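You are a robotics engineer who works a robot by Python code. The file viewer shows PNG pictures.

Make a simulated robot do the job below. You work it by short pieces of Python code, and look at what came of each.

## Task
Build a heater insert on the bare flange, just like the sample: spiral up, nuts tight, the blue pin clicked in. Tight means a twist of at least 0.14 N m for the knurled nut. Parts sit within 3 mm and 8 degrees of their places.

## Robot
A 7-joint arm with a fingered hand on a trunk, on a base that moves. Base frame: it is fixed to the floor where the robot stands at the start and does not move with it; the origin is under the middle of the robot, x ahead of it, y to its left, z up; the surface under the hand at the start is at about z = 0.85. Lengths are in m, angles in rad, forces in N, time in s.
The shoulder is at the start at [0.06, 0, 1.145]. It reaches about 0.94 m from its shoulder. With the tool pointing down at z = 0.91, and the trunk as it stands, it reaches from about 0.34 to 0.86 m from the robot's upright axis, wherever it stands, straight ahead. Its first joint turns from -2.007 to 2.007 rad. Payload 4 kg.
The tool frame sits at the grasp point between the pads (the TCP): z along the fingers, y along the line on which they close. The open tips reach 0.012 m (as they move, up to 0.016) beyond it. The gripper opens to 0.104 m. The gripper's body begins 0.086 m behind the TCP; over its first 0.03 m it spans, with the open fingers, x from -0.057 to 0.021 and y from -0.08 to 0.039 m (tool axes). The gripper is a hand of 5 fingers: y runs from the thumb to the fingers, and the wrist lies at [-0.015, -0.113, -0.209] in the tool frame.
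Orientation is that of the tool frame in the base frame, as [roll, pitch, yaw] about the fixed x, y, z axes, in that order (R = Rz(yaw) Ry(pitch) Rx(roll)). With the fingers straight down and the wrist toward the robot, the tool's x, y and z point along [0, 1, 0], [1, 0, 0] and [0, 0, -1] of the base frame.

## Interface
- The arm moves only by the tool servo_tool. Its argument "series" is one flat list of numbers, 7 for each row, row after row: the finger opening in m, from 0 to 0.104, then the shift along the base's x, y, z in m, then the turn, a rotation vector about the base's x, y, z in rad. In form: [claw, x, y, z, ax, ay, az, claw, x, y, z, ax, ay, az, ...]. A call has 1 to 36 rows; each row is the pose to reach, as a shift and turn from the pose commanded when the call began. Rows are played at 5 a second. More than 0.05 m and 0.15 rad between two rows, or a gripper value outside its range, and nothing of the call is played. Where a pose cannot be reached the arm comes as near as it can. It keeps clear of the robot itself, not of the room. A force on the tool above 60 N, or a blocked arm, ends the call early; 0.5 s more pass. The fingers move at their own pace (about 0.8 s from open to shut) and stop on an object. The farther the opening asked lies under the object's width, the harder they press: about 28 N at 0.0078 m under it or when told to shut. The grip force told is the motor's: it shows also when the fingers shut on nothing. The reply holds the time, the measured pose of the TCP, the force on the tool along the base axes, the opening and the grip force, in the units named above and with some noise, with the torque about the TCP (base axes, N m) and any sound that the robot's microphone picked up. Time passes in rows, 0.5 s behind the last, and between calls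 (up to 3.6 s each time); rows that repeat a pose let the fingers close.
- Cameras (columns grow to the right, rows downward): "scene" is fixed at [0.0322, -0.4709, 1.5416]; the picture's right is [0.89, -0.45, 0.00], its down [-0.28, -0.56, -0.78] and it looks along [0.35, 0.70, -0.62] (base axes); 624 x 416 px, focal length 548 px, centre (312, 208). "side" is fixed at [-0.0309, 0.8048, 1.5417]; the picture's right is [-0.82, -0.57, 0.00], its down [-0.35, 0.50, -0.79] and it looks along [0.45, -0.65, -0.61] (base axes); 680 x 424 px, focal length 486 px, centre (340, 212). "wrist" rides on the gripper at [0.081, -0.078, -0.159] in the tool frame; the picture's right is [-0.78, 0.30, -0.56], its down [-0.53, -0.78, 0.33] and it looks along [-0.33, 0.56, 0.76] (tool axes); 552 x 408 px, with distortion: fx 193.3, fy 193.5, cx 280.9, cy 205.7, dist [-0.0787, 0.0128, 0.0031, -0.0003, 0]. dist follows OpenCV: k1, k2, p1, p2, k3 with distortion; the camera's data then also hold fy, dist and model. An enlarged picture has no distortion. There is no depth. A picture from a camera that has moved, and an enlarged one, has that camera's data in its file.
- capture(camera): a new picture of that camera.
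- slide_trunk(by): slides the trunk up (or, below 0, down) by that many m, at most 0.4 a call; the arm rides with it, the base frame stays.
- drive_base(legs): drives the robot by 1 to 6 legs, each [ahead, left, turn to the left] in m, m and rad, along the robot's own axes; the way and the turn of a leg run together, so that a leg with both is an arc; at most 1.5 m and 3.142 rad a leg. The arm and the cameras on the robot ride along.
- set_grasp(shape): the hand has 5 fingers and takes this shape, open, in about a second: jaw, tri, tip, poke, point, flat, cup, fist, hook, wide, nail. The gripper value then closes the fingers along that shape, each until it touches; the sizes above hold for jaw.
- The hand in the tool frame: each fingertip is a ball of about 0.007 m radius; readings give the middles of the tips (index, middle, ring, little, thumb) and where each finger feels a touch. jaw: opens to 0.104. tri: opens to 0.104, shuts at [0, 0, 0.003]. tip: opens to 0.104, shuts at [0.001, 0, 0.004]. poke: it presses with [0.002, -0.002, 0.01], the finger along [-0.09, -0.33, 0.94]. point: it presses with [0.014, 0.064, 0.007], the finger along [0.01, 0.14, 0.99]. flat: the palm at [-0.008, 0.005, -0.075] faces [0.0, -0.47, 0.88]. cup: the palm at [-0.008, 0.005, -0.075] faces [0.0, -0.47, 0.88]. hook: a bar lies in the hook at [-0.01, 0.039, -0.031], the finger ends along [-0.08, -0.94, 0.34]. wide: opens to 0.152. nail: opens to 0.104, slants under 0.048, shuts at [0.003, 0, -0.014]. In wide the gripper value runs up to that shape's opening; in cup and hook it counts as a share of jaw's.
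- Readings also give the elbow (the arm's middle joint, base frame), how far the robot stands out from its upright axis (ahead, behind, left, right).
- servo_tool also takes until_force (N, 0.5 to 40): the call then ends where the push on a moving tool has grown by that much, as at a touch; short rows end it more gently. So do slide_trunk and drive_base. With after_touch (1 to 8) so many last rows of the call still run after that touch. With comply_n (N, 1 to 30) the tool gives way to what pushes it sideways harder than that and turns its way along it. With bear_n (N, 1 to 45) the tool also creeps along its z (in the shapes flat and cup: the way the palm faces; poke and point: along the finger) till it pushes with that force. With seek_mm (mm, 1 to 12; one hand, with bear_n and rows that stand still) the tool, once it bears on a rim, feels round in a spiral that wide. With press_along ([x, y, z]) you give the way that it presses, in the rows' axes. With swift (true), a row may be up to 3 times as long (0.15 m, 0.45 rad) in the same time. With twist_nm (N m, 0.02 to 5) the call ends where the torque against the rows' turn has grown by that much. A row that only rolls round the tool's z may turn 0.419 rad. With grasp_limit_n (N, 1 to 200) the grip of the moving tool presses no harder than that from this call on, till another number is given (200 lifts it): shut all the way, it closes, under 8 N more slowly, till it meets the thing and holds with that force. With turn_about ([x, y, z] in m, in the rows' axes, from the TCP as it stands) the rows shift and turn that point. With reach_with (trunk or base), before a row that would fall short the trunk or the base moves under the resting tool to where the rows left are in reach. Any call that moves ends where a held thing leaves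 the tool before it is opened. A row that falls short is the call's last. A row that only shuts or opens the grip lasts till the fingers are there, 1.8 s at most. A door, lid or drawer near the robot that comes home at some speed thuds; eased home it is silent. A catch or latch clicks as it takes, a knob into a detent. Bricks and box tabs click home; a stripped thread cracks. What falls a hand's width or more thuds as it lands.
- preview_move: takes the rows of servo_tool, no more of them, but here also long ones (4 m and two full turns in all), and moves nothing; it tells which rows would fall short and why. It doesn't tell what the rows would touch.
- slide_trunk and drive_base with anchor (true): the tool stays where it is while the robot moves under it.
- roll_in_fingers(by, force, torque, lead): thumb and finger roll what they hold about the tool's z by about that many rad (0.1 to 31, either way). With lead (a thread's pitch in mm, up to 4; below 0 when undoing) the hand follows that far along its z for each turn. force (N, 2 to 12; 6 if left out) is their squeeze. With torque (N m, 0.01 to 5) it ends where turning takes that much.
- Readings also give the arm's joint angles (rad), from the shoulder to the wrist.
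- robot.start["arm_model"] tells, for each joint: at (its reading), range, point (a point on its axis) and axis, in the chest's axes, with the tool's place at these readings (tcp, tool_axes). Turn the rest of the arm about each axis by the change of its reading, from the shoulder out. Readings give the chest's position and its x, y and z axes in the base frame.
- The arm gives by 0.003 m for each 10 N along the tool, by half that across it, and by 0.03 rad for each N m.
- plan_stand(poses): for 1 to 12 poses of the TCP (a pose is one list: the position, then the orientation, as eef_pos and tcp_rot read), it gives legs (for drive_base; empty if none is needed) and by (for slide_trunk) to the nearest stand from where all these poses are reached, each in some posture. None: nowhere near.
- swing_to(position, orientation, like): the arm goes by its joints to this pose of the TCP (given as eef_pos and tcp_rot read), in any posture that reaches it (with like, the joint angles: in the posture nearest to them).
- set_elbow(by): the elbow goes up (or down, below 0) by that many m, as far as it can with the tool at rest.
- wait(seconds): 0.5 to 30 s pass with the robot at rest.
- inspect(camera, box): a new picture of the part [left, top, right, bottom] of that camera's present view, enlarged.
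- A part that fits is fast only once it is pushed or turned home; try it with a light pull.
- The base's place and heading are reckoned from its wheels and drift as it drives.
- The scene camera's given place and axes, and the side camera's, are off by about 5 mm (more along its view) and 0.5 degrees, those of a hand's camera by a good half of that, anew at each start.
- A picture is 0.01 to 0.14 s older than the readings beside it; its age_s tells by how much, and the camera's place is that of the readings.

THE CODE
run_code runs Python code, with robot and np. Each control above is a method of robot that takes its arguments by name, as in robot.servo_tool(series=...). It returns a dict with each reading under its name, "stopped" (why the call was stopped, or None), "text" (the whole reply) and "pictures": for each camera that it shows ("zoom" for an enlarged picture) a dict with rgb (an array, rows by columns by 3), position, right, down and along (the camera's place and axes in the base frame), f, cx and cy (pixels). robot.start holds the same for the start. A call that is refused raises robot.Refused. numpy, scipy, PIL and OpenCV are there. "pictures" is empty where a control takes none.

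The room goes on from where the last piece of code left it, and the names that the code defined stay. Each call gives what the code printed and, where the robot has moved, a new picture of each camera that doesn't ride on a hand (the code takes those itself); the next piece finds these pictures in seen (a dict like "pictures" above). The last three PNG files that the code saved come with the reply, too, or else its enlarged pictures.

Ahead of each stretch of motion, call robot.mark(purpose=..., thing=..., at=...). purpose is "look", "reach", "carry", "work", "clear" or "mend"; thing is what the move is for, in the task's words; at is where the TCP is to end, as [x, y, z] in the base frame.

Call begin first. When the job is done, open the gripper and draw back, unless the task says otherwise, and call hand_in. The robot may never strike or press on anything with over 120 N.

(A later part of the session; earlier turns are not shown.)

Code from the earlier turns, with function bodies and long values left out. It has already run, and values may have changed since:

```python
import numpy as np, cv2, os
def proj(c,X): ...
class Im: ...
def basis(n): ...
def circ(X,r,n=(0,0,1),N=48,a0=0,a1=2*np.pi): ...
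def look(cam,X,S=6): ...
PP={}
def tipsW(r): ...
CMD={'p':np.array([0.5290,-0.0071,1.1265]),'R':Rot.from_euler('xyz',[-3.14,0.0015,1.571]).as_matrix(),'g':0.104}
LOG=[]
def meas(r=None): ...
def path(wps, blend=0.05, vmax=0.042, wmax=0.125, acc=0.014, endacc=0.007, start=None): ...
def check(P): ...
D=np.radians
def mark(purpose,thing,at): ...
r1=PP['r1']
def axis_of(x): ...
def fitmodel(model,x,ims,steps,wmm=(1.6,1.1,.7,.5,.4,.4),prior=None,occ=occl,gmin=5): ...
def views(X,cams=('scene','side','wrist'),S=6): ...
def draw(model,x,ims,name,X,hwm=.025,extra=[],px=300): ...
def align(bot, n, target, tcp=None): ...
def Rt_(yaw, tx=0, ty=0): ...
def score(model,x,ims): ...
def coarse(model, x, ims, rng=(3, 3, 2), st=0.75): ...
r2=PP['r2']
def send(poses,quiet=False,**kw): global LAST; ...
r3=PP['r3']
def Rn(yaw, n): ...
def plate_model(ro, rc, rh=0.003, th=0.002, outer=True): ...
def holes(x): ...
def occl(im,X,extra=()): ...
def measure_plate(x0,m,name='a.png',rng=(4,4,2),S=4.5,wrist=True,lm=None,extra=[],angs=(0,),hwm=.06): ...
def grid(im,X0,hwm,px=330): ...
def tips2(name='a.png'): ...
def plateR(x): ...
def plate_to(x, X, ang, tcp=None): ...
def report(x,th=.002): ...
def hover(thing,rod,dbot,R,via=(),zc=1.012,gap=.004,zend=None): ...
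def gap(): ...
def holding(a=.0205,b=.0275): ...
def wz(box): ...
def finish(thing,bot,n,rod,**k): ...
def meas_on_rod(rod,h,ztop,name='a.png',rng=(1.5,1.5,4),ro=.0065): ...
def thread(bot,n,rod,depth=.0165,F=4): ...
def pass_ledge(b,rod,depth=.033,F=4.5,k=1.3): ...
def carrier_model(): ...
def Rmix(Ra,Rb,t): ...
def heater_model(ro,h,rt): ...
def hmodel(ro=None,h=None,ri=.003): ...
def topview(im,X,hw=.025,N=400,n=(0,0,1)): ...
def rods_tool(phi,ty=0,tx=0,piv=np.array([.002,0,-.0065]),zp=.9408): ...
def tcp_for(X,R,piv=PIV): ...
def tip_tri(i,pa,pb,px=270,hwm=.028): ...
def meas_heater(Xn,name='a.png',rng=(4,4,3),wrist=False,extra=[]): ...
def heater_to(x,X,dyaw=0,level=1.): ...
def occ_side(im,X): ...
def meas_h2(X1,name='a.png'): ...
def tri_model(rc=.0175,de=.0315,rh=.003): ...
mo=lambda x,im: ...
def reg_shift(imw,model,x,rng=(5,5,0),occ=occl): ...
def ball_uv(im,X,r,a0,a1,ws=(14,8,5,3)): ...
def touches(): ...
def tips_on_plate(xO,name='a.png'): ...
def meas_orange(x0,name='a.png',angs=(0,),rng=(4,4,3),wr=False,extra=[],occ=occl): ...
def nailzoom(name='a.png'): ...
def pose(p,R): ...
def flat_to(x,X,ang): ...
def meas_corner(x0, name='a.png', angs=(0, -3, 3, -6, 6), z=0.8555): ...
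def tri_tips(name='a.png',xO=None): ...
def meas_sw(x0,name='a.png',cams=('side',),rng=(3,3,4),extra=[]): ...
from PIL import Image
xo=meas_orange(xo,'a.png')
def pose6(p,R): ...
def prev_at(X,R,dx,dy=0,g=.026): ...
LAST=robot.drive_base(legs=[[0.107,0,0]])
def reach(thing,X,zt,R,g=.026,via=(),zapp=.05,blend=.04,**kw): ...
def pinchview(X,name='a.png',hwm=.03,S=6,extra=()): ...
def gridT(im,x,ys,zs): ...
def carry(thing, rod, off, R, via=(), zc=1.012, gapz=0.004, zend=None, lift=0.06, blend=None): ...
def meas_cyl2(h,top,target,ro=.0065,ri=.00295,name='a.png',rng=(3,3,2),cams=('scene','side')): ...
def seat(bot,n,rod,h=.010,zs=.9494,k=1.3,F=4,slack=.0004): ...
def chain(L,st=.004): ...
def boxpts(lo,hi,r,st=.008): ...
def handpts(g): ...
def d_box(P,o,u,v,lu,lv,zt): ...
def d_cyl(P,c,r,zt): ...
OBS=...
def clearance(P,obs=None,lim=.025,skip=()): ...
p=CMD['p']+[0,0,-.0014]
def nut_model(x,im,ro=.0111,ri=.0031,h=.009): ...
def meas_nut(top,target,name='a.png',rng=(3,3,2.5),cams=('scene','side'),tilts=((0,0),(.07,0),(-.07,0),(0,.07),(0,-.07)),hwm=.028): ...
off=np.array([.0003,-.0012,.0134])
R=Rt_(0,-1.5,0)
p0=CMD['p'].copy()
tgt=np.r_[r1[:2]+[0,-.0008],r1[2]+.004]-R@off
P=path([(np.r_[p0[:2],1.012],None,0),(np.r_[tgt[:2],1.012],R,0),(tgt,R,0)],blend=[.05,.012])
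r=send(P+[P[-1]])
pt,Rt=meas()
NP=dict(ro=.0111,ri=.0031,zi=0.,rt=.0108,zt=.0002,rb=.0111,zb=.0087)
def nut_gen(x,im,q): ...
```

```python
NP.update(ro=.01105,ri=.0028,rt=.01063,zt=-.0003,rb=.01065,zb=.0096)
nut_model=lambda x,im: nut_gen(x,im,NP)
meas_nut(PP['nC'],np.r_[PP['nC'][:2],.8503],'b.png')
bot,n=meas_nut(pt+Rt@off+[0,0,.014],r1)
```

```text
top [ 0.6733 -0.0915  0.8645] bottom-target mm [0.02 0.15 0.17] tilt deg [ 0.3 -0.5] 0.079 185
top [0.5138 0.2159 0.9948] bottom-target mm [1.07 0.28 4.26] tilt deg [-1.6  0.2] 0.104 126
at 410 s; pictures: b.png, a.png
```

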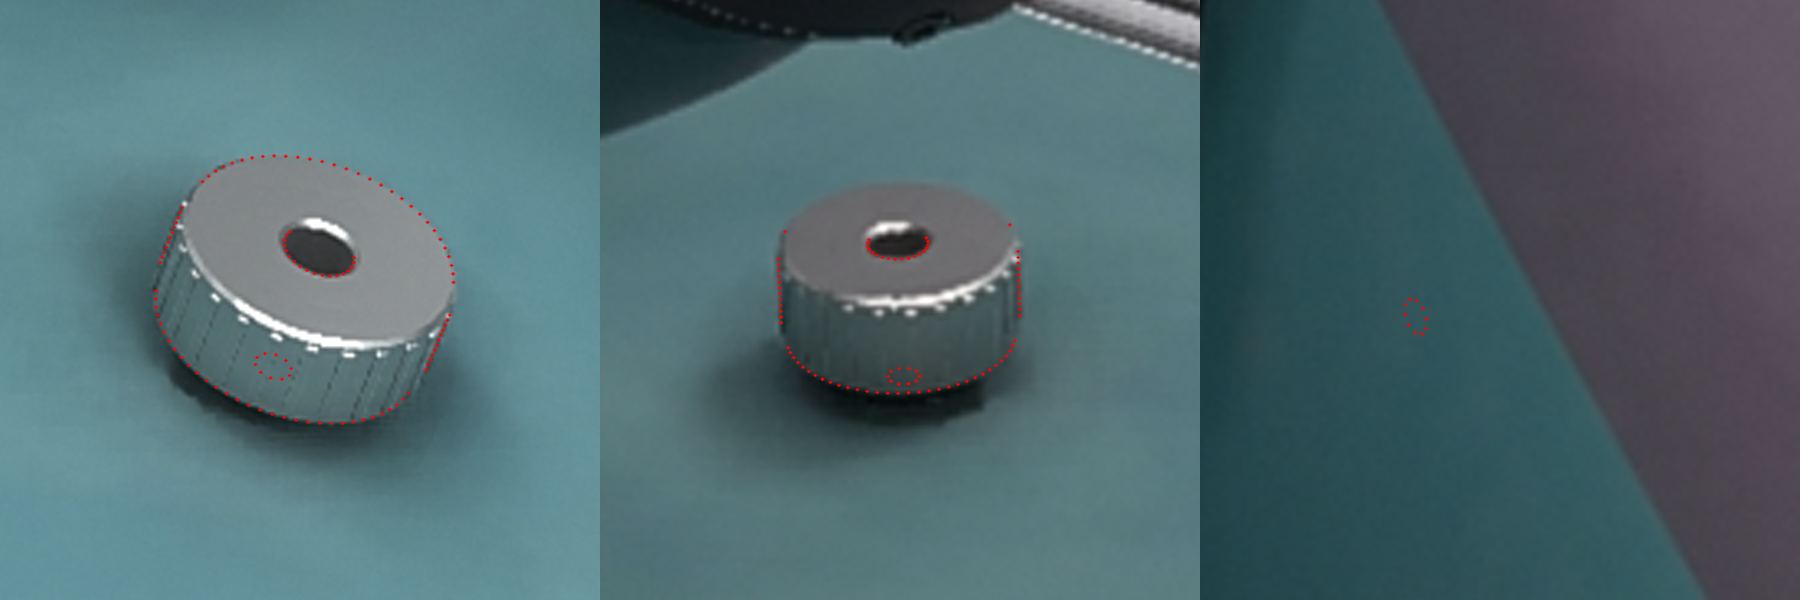

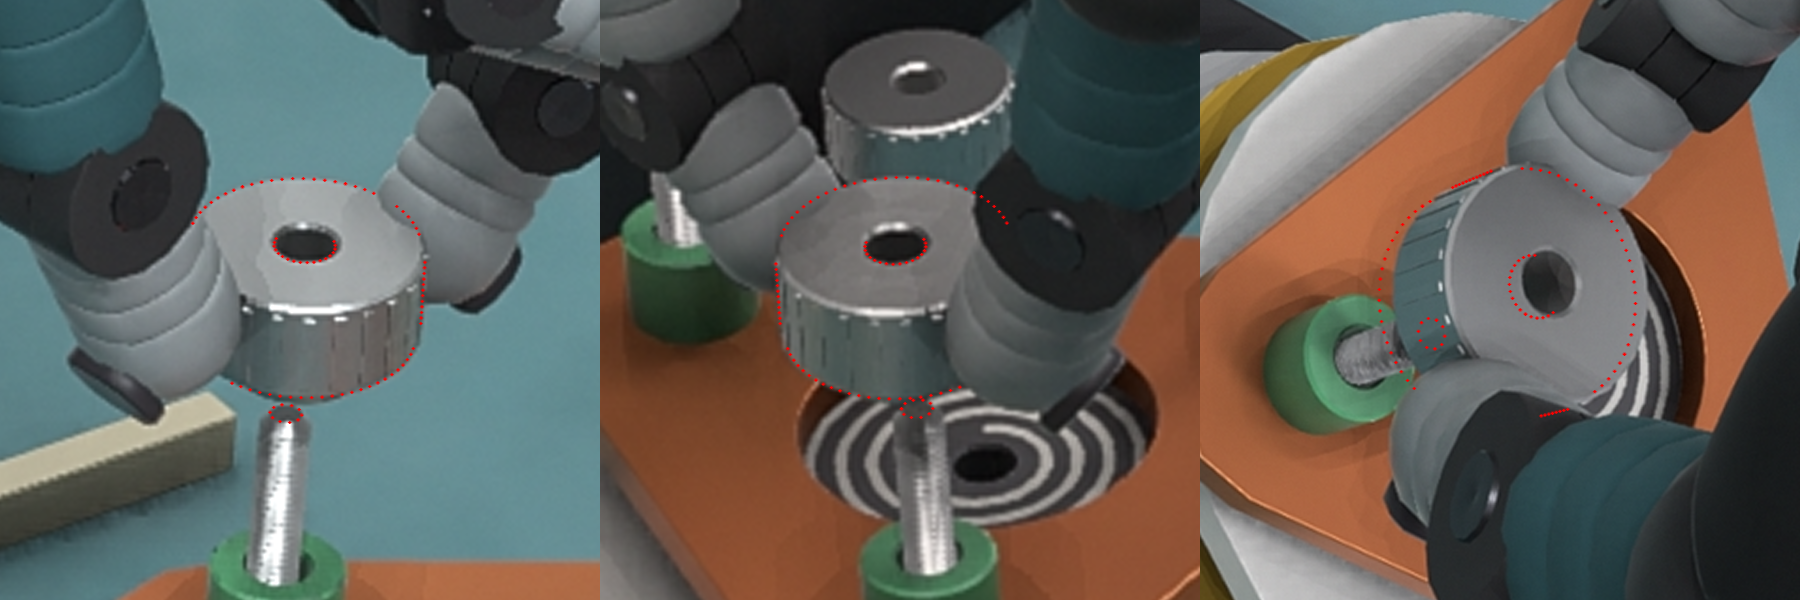

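```python
def nut_down(bot,n,rod,depth=.010,F=3,bias=(0,0,0)):
    z0=min(bot[2],rod[2]+.0015)
    pa,Ra=align(bot+bias,n,np.r_[rod[:2],z0]); tot=z0-(rod[2]-depth)
    P=[(pa,Ra,0)]*2+[(pa-[0,0,dz],Ra,0) for dz in np.arange(.0012,tot+1e-6,.0012)]
    return send(P,until_force=F)
r=nut_down(bot,n,r1,bias=np.array([0,.0003,0])); print(r['stopped'],touches())
pt,Rt=meas(); bot,n=meas_nut(pt+Rt@off+[0,0,.014],r1)
```

```text
time_s: 412.7 | eef_pos: [0.5143, 0.2137, 0.9815] | tcp_rot: [-3.137, -0.008, 1.567] | wrist_force: [-0.8, -0.1, -0.3] | wrist_torque: [-0.02, 0.01, 0.02] | gripper_width: 0.018 | grasp_force: 6.9 | fingertips: [[-0.0004, 0.0151, 0.0037], [-0.0094, -0.0018, -0.0584], [-0.0248, -0.0056, -0.0648], [-0.0365, -0.0062, -0.0709], [-0.0002, -0.0163, 0.0029]] | touch: [[0.0006, 0.0101, 0.0048], -, -, -, [0.0012, -0.0097, 0.0026]] | joints allow a turn about the tool's z of: [2.967, -4.014]
None [[1.0, -5.0, 1.1], None, None, None, [1.4, 6.6, -0.3]]
top [0.5138 0.2154 0.9806] bottom-target mm [ 0.55 -0.09 -9.92] tilt deg [ 0.4 -0.2] 0.077 134
at 413 s; pictures: scene, side, a.png
```

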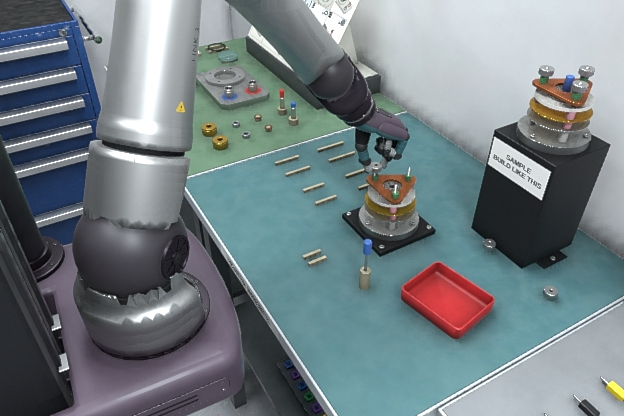

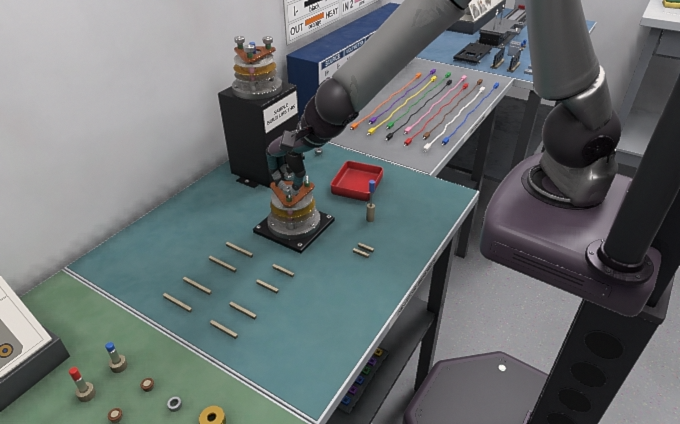

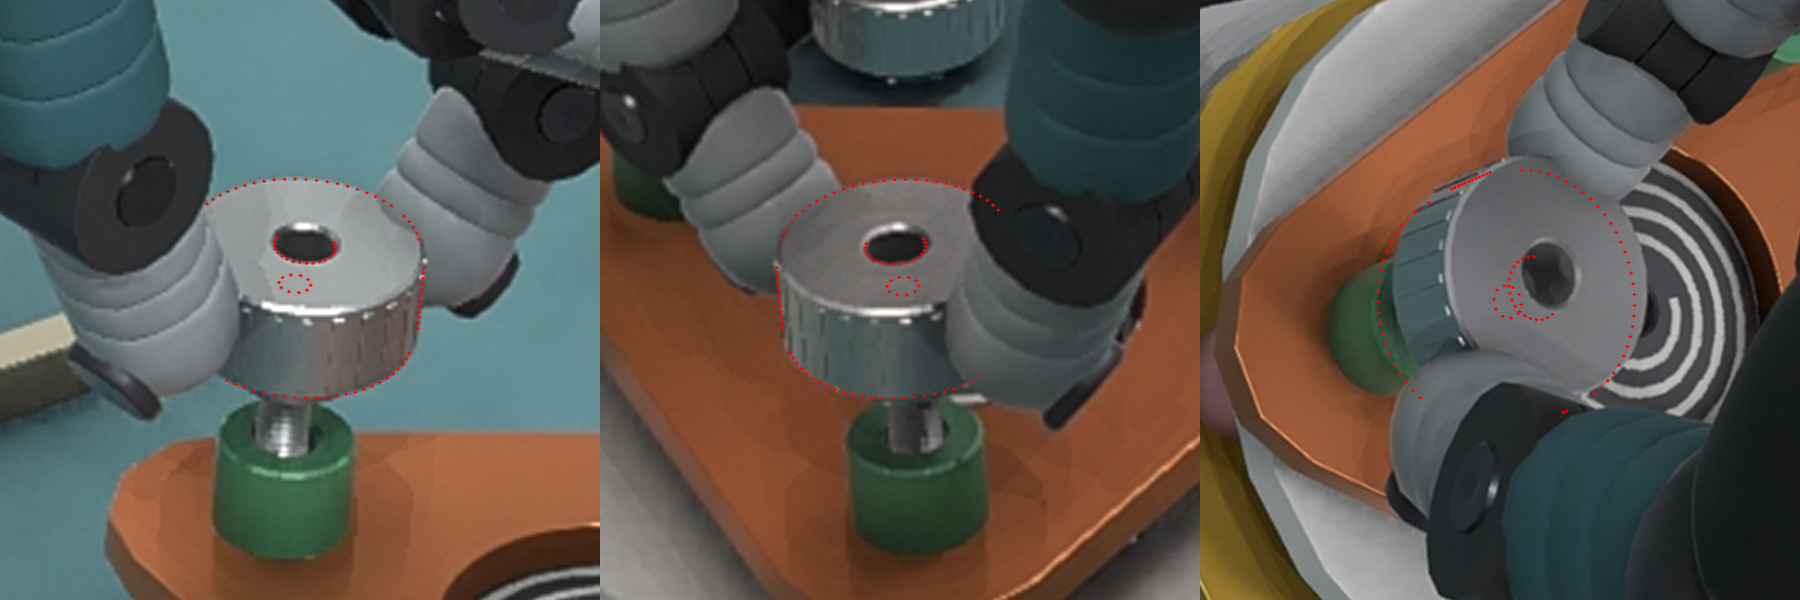

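```python
p0=CMD['p'].copy(); R=CMD['R']; d=np.array([-.0005,0,0])
r=send([(p0+d-[0,0,dz],R,0) for dz in np.arange(.001,.0095,.001)],until_force=3); print(r['stopped'],touches()); print(r['text'])
pt,Rt=meas(); bot,n=meas_nut(pt+Rt@off+[0,0,.014],r1)
```

```text
time_s: 414.9 | eef_pos: [0.5142, 0.2142, 0.9745] | tcp_rot: [-3.137, -0.008, 1.567] | wrist_force: [-1.3, 0.7, 1.0] | wrist_torque: [0.01, -0.01, 0.0] | gripper_width: 0.018 | grasp_force: 6.9 | fingertips: [[-0.0004, 0.0151, 0.0037], [-0.0085, -0.0024, -0.0591], [-0.0253, -0.0049, -0.0659], [-0.0366, -0.0051, -0.0713], [-0.0002, -0.0163, 0.0029]] | touch: [[0.0004, 0.0103, 0.0043], -, -, -, [0.0008, -0.0103, 0.0031]] | joints allow a turn about the tool's z of: [2.967, -4.014] | stopped in row 9: the force on the tool changed by as much as was asked; the commanded pose now lies on the row's line, as far along as the tool got
stopped in row 9: the force on the tool changed by as much as was asked; the commanded pose now lies on the row's line, as far along as the tool got [[0.8, -4.8, 0.6], None, None, None, [1.0, 6.0, 0.2]]
time_s: 414.9
eef_pos: [0.5142, 0.2142, 0.9745]
tcp_rot: [-3.137, -0.008, 1.567]
wrist_force: [-1.3, 0.7, 1.0]
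wrist_torque: [0.01, -0.01, 0.0]
gripper_width: 0.018
grasp_force: 6.9
shape: tip
fingertips: [[-0.0004, 0.0151, 0.0037], [-0.0085, -0.0024, -0.0591], [-0.0253, -0.0049, -0.0659], [-0.0366, -0.0051, -0.0713], [-0.0002, -0.0163, 0.0029]]
touch: [[0.0004, 0.0103, 0.0043], -, -, -, [0.0008, -0.0103, 0.0031]]
joint angles: [-0.745, 0.525, -0.269, 1.934, -0.939, 0.223, 1.429]
elbow: [0.1877, 0.1199, 1.4532]
joints allow a turn about the tool's z of: [2.967, -4.014]
trunk travel left (down, up): [-0.729, 0.261]
robot x, y, heading: [-0.0034, -0.0027, 0.003]
stands out: [0.56, 0.276, 0.276, 0.276]
chest position: [-0.0031, 0.0008, 1.1494]
chest axes: [[1.0, -0.0019, -0.0009], [0.0019, 1.0, -0.0015], [0.0009, 0.0015, 1.0]]
stopped in row 9: the force on the tool changed by as much as was asked; the commanded pose now lies on the row's line, as far along as the tool got
top [0.5131 0.2156 0.9756] bottom-target mm [  0.1   -0.03 -14.95] tilt deg [-0.5  0.4] 0.093 140
at 415 s; pictures: scene, side, a.png
```

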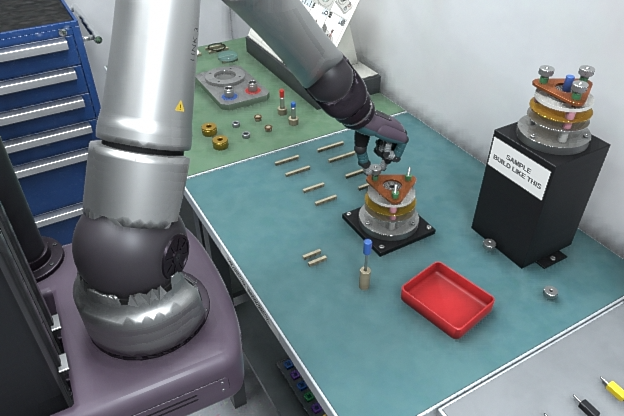

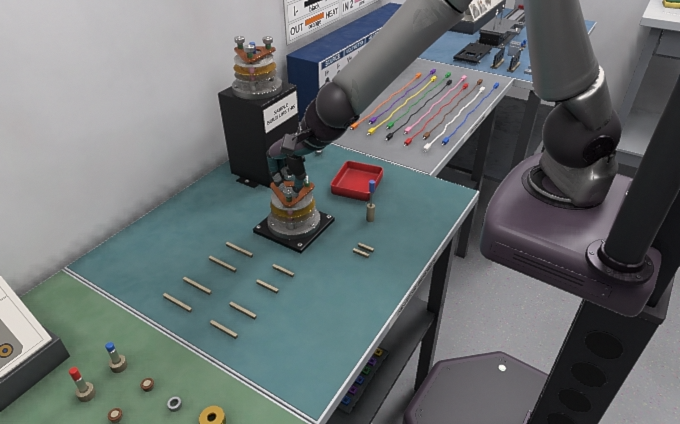

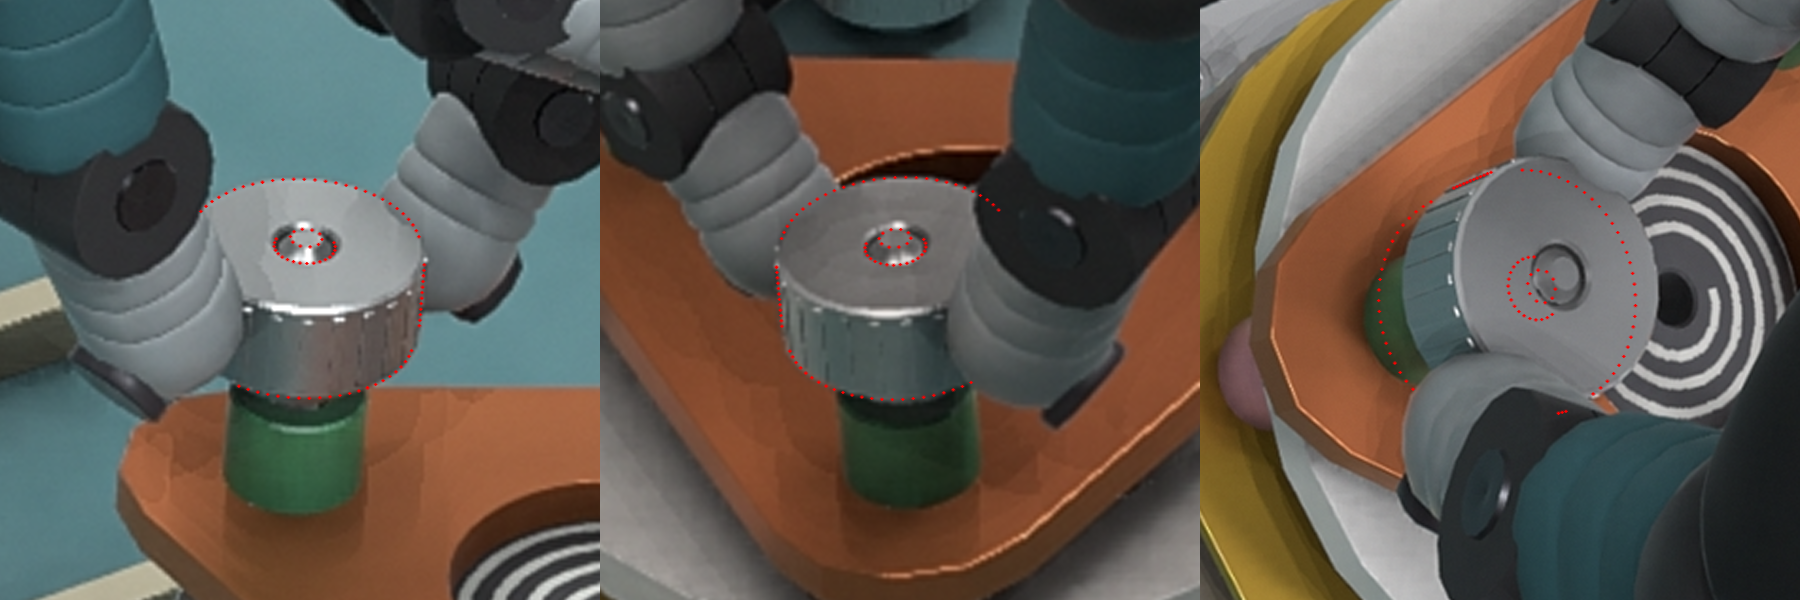

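```python
def roll(**kw):
    global LAST
    LAST=robot.roll_in_fingers(**kw); print(LAST['text']); CMD['p'],CMD['R']=meas(); CMD['g']=LAST['gripper_width']; LOG.append((CMD['p'].copy(),CMD['R'].copy(),LAST)); return LAST
mark('work','knurled nut',np.r_[r1[:2],.9725])
r=roll(by=25,lead=0.8,torque=0.06,force=6)
bot,n=meas_nut(np.r_[r1[:2],.974],r1)
xo=meas_orange(xo,'b.png')
```

```text
time_s: 474.2
eef_pos: [0.5133, 0.2138, 0.9729]
tcp_rot: [-3.137, -0.008, 1.567]
wrist_force: [0.4, -0.4, 0.6]
wrist_torque: [0.0, 0.01, -0.03]
gripper_width: 0.0246
grasp_force: 0.0
shape: tip
fingertips: [[0.0003, 0.0209, 0.0043], [-0.0102, -0.0022, -0.0512], [-0.0253, -0.0066, -0.0597], [-0.0373, -0.0063, -0.0658], [0.0011, -0.02, 0.003]]
joint angles: [-0.756, 0.534, -0.283, 1.936, -0.946, 0.213, 1.442]
elbow: [0.1847, 0.1234, 1.4503]
trunk travel left (down, up): [-0.729, 0.261]
robot x, y, heading: [-0.0034, -0.0027, 0.003]
stands out: [0.562, 0.276, 0.276, 0.276]
chest position: [-0.0028, 0.0008, 1.1495]
chest axes: [[1.0, -0.0019, -0.0012], [0.0019, 1.0, -0.0014], [0.0012, 0.0014, 1.0]]
fingers rolled: 23.841
strokes: 30
top [0.5132 0.2156 0.9716] bottom-target mm [  0.18  -0.06 -19.  ] tilt deg [-0.4  0.4] 0.078 150
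plate [0.5315 0.1875 0.9516] tilt [0.37 0.83] hole at 2.66 {'med': 0.218, 'n': 90, 'sd': array([0.08, 0.08, 0.07, 2.9 , 2.79, 2.61])}
at 474 s; pictures: scene, side, a.png, b.png
```

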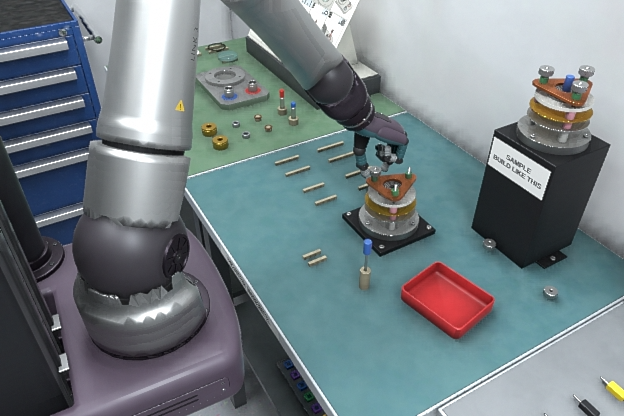

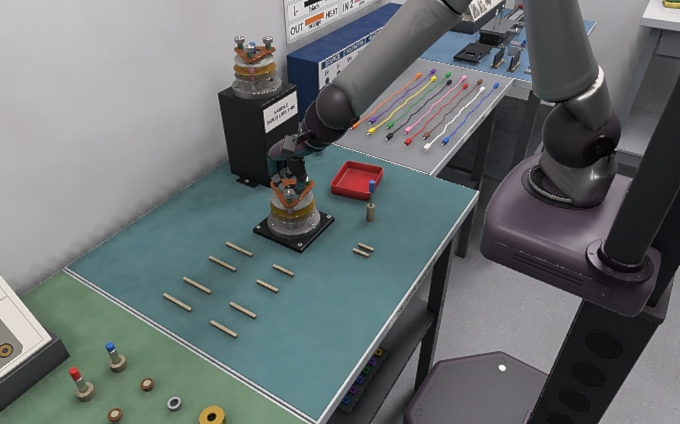

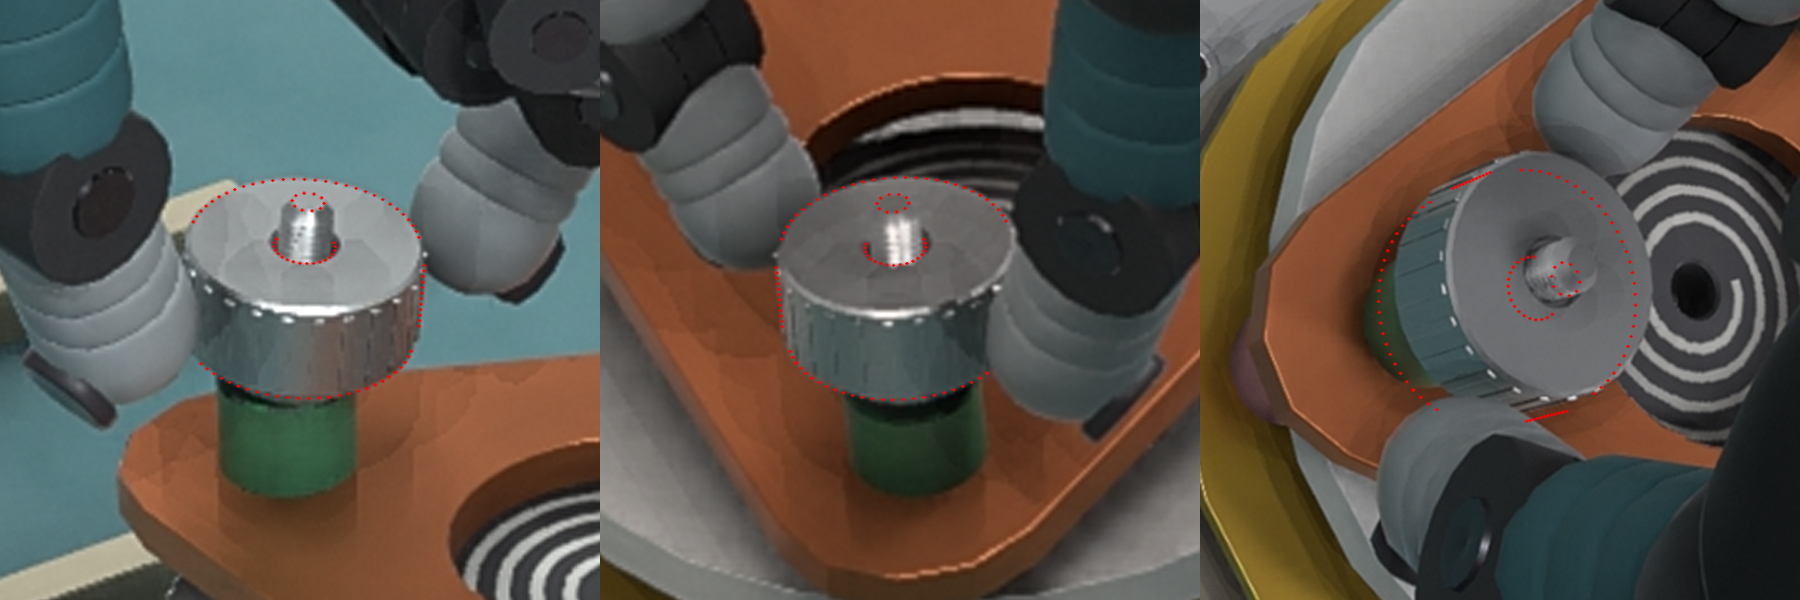

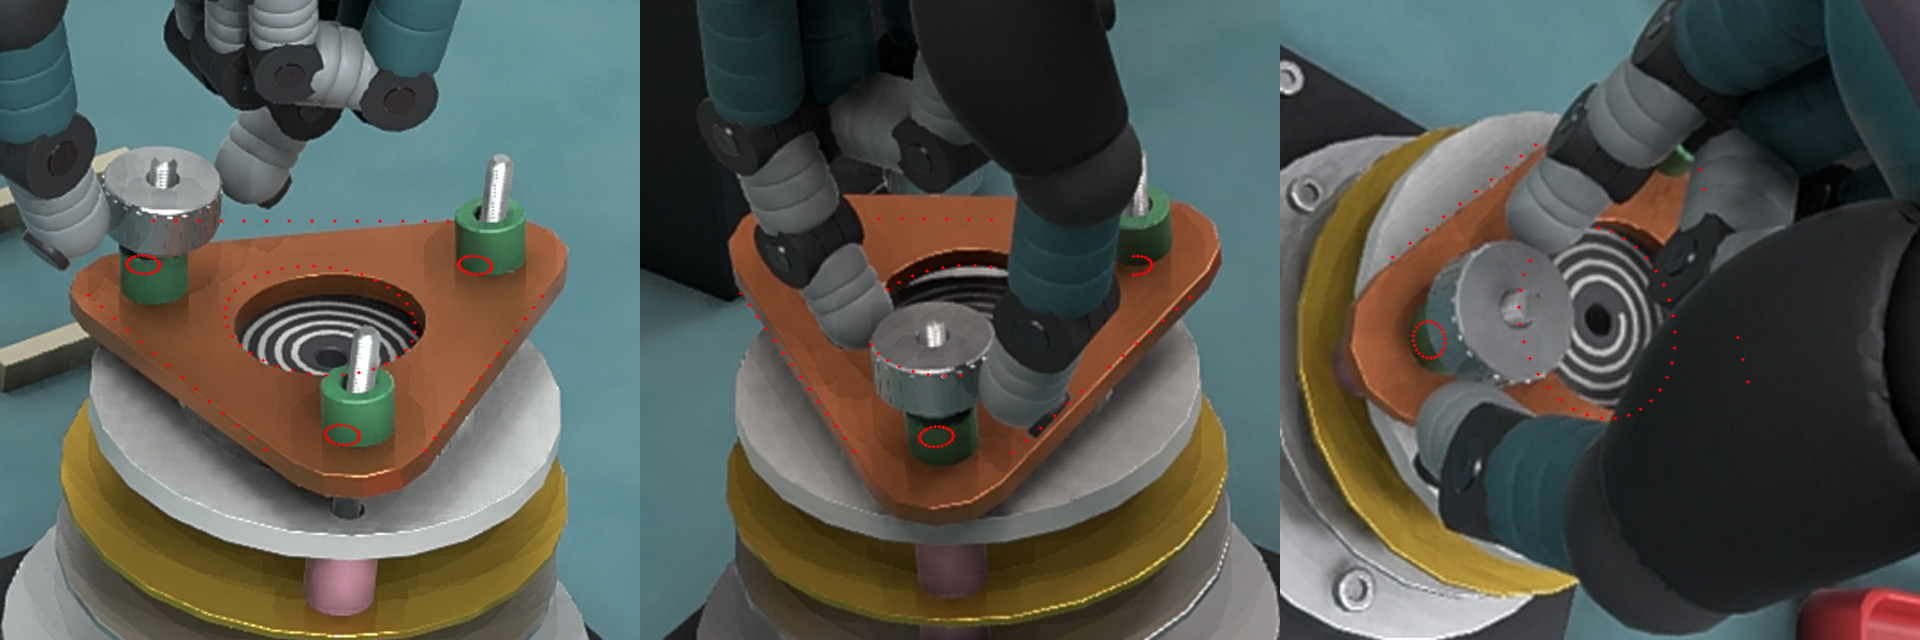

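```python
x0=np.array([.5328,.1856,.9516,-.055,.085,D(2.9)])
xt=meas_orange(x0,'a.png')
# sample: nut top against orange top and rod tip
for k in ('sn3',):
    meas_nut(PP[k],PP[k]+[0,0,.003],'b.png',rng=(1,1,1),hwm=.02)
```

```text
plate [0.534  0.1845 0.95  ] tilt [-4.27  6.91] hole at 1.09 {'med': 0.258, 'n': 78, 'sd': array([0.1 , 0.07, 0.07, 2.65, 2.71, 3.03])}
top [0.7227 0.0131 1.1822] bottom-target mm [ -0.11   0.05 -16.97] tilt deg [ 0.3 -0.1] 0.086 192
at 474 s; pictures: a.png, b.png
```

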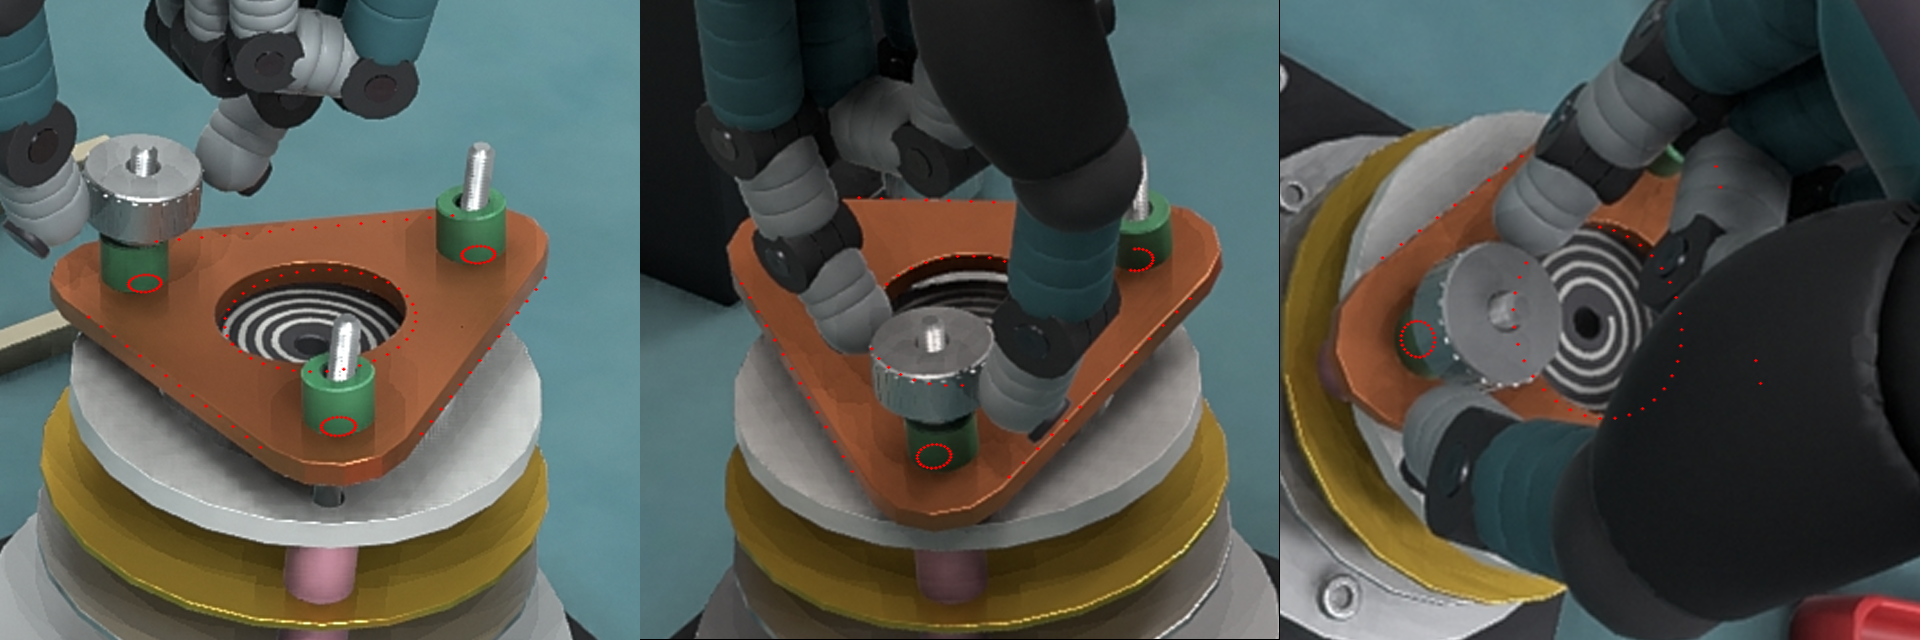

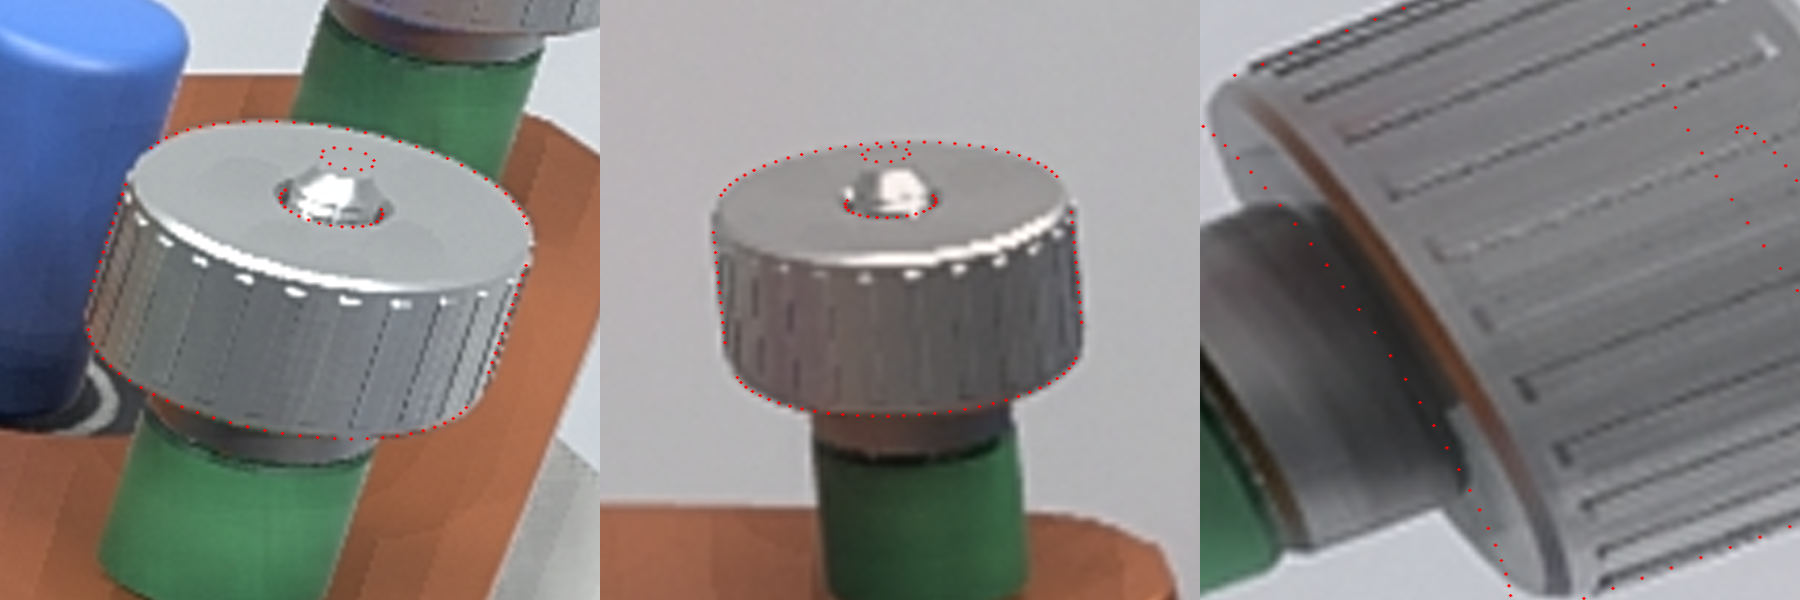

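```python
mark('mend','knurled nut',np.r_[r1[:2],.9745])
r=roll(by=-12,lead=-1.0,force=6)
bot,n=meas_nut(np.r_[r1[:2],.974],r1)
xt=meas_orange(xo*[1,1,0,0,0,1]*0+[.5328,.1856,.9494,0,0,D(2.9)],'b.png')
```

```text
time_s: 531.2
eef_pos: [0.5133, 0.2127, 0.976]
tcp_rot: [3.128, 0.016, -2.143]
wrist_force: [0.2, 0.9, 0.1]
mean force: [0.73, 0.03, -0.31]
wrist_torque: [-0.04, -0.01, 0.02]
gripper_width: 0.0228
grasp_force: 0.0
shape: tip
fingertips: [[-0.0003, 0.0189, 0.004], [-0.0084, -0.0043, -0.049], [-0.0249, -0.0069, -0.055], [-0.0372, -0.0084, -0.0617], [0.0003, -0.0204, 0.0027]]
joint angles: [0.244, 1.222, 1.124, 1.18, -0.415, 1.489, -1.897]
elbow: [0.3767, -0.079, 1.2706]
trunk travel left (down, up): [-0.731, 0.259]
robot x, y, heading: [-0.0034, -0.0027, 0.003]
stands out: [0.686, 0.276, 0.279, 0.276]
chest position: [-0.0015, 0.0009, 1.1491]
chest axes: [[1.0, -0.002, -0.0021], [0.002, 1.0, -0.0008], [0.0021, 0.0008, 1.0]]
fingers rolled: -12.008
strokes: 5
top [0.5118 0.2156 0.9728] bottom-target mm [ -0.41   2.41 -17.53] tilt deg [-3.9 -9.9] 0.081 37
plate [0.5339 0.1865 0.9481] tilt [-0.45  0.2 ] hole at 2.82 {'med': 0.108, 'n': 110, 'sd': array([0.07, 0.06, 0.06, 2.58, 2.76, 2.62])}
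at 531 s; pictures: scene, side, a.png, b.png
```

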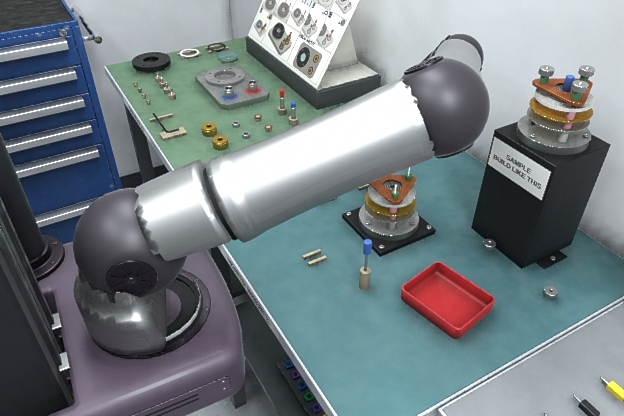

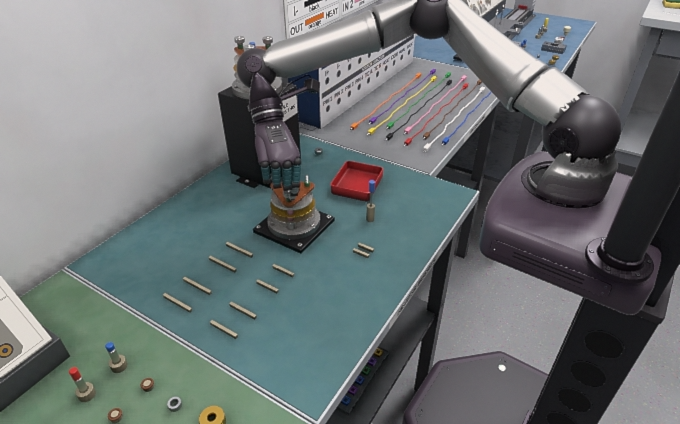

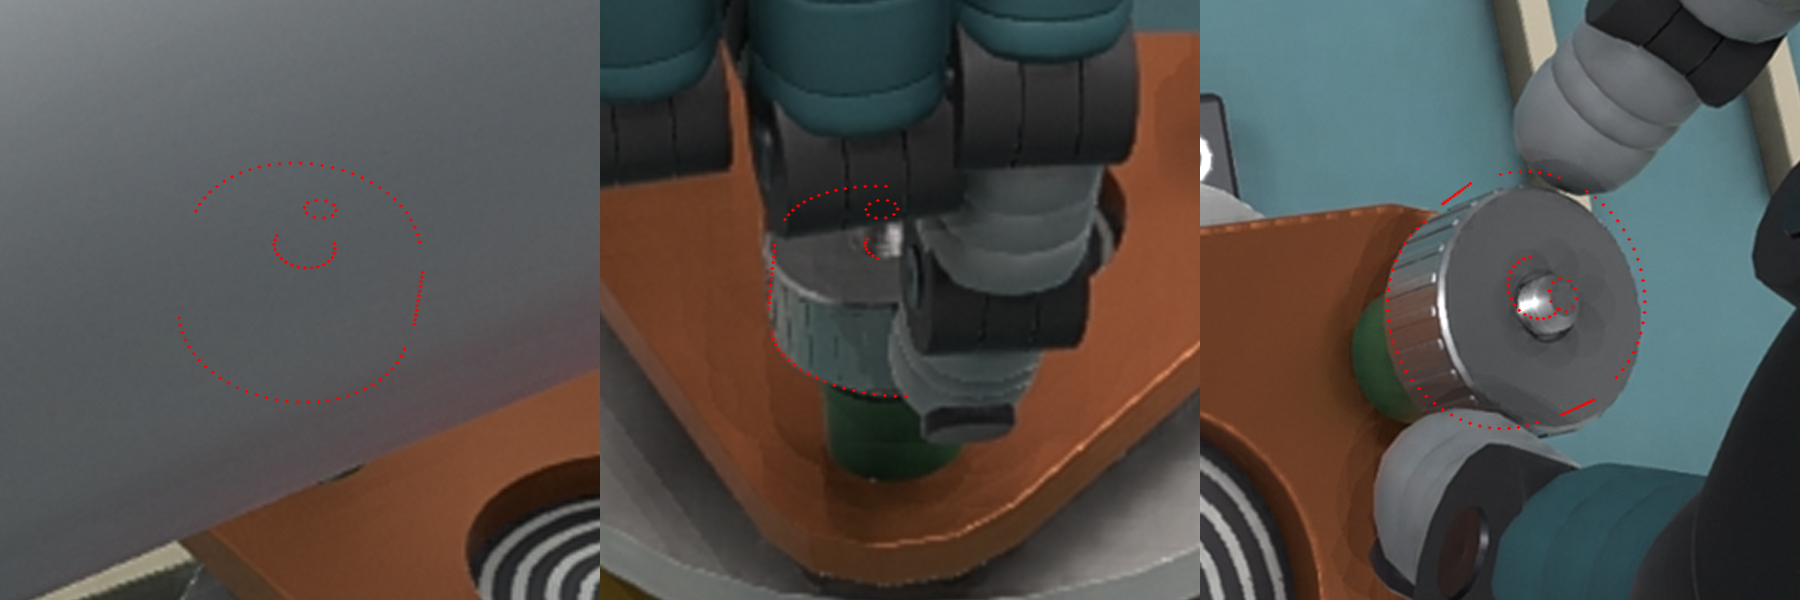

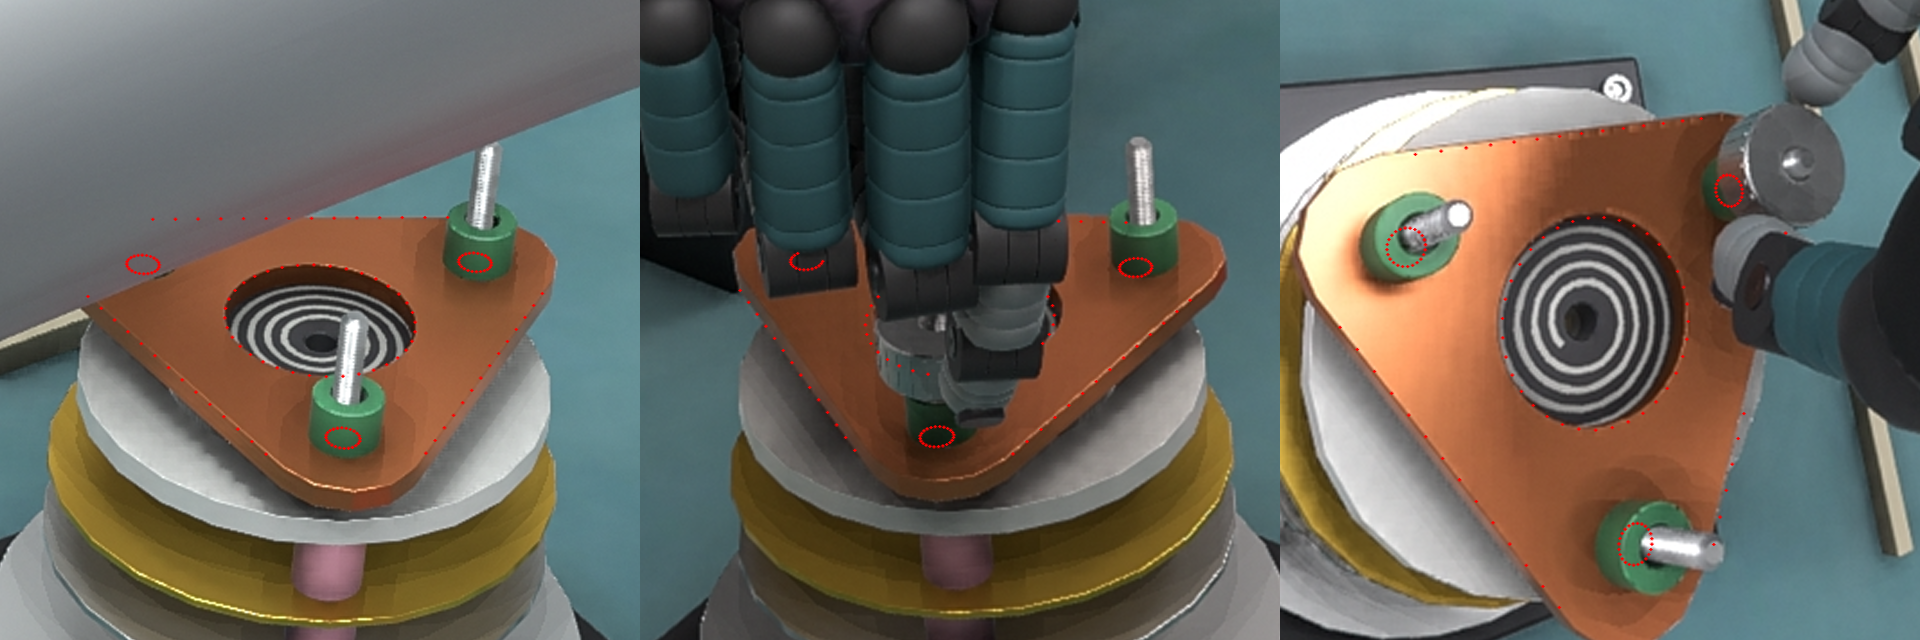

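```python
def nut_z(rod,z0=.9735,cams=('scene','side'),name='c.png',occ=None):
    ims=views(np.r_[rod[:2],z0-.006],cams=cams); out=[]
    m=lambda y,im: nut_gen(np.r_[rod[:2],y[0],0,0],im,NP)
    for im in ims:
        zs=z0+np.arange(-.0025,.00251,.0001); sc=[]
        for z in zs:
            X,Tg=m([z],im); uv=proj(im.c,X); t=proj(im.c,X+Tg*1e-4)-uv; t/=np.linalg.norm(t,axis=1)[:,None]; nr=np.c_[t[:,1],-t[:,0]]
            k=im.c['f']/((X.mean(0)-im.c['p'])@im.c['R'][2])*1e-3; h=max(1.2,.25*k)
            sc.append(np.sqrt(np.minimum(np.linalg.norm(im.samp(uv+nr*h)-im.samp(uv-nr*h),axis=-1),60)).sum())
        z=zs[int(np.argmax(sc))]
        y,info=fitmodel(m,[z],[im],[1e-3],wmm=(.5,.4,.3),occ=lambda im,X:np.zeros(len(X),bool)); out.append(y[0]); print(im.name,round(z,4),np.round(y,5),info['med'],info['n'])
    draw(m,np.array([np.mean(out)]),ims,name,np.r_[rod[:2],z0-.006],hwm=.02,extra=[circ(rod,.00146,N=10)],px=300)
    return out
nut_z(r1,cams=('side',),name='a.png')
iw=look('wrist',np.r_[r1[:2],.97],S=6); Image.fromarray(iw.rgb.astype(np.uint8)).resize((1104,816),Image.LANCZOS).save('b.png')
```

```text
side 0.973 [0.973] 0.149 37
at 531 s; pictures: a.png, b.png
```

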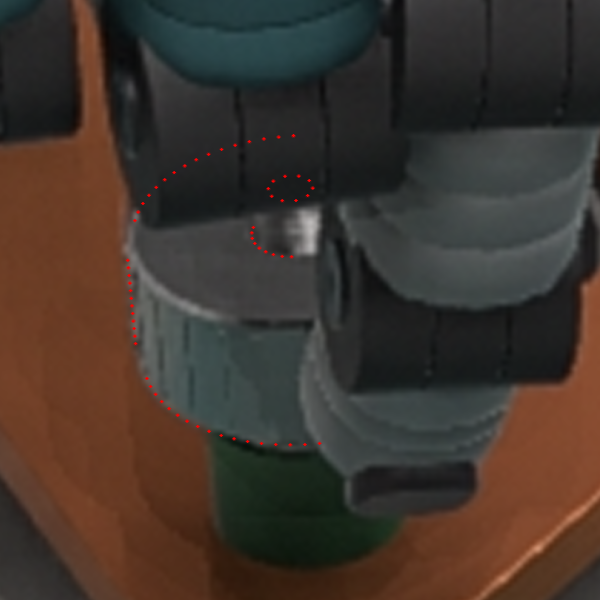

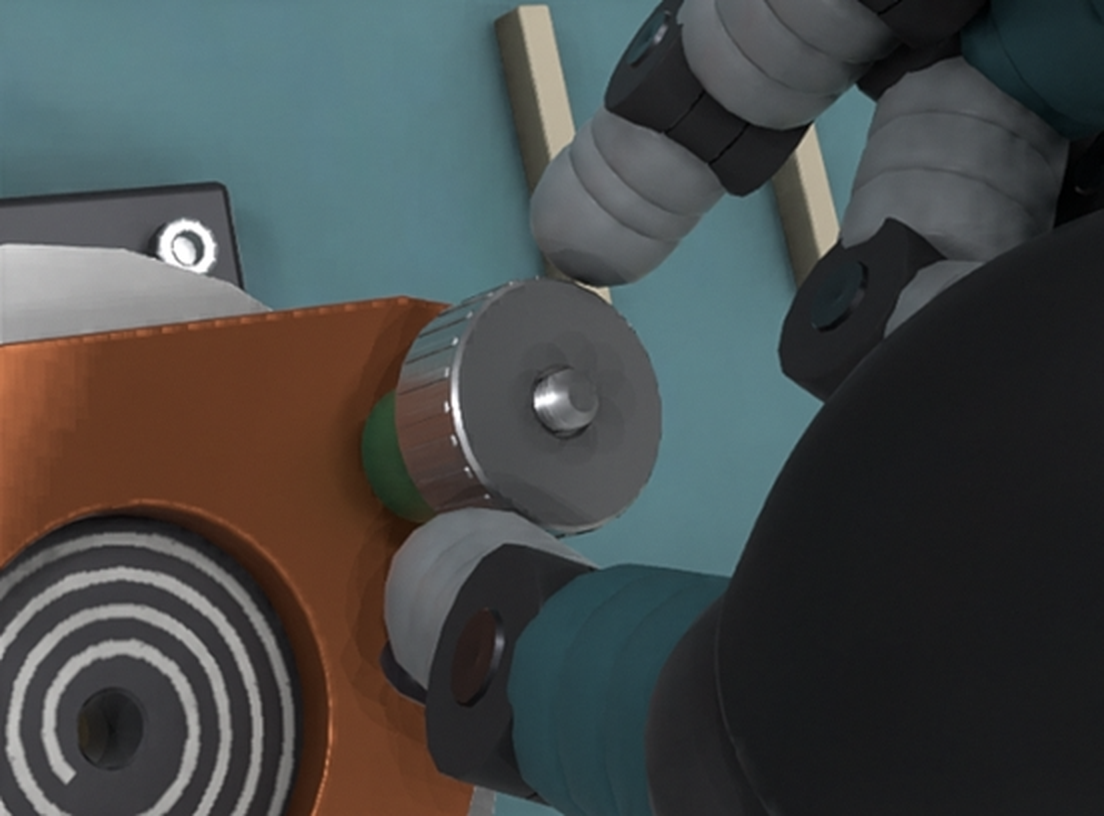

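```python
OBS['rods']=lambda P:np.min([d_cyl(P,q,.003,.9766) for q in(r1,r2,r3)]+[d_cyl(P,q,.0112,.9735) for q in NUTS],0)
NUTS=[r1]
p0=CMD['p'].copy(); R0=CMD['R']; R=Rt_(-5,-.5,0); X=PP['nC']+np.r_[R[:2,1]*.001-R[:2,0]*.0004,0]
wps=[(np.r_[p0[:2],1.02],None,.034),(np.array([.53,.09,1.03]),Rt_(50),.034),(np.array([.60,-.07,.99]),Rt_(5),.034),(np.r_[X[:2],.93],R,.034),(np.r_[X[:2],.8658],R,.034)]
P=[(p0,R0,.032)]+path(wps,blend=[.02,.04,.04,.03],start=(p0,R0,.032),wmax=.135); print(len(P),clearance(P[3:],lim=.05),check(P))
```

```text
28 {('index', 'rods'): (np.float64(35.4), 1), ('thumb', 'rods'): (np.float64(35.5), 3), ('index', 'ped'): (np.float64(37.9), 19), ('palm', 'ped'): (np.float64(38.0), 19)} every row is in reach
at 531 s; pictures: scene, side
```

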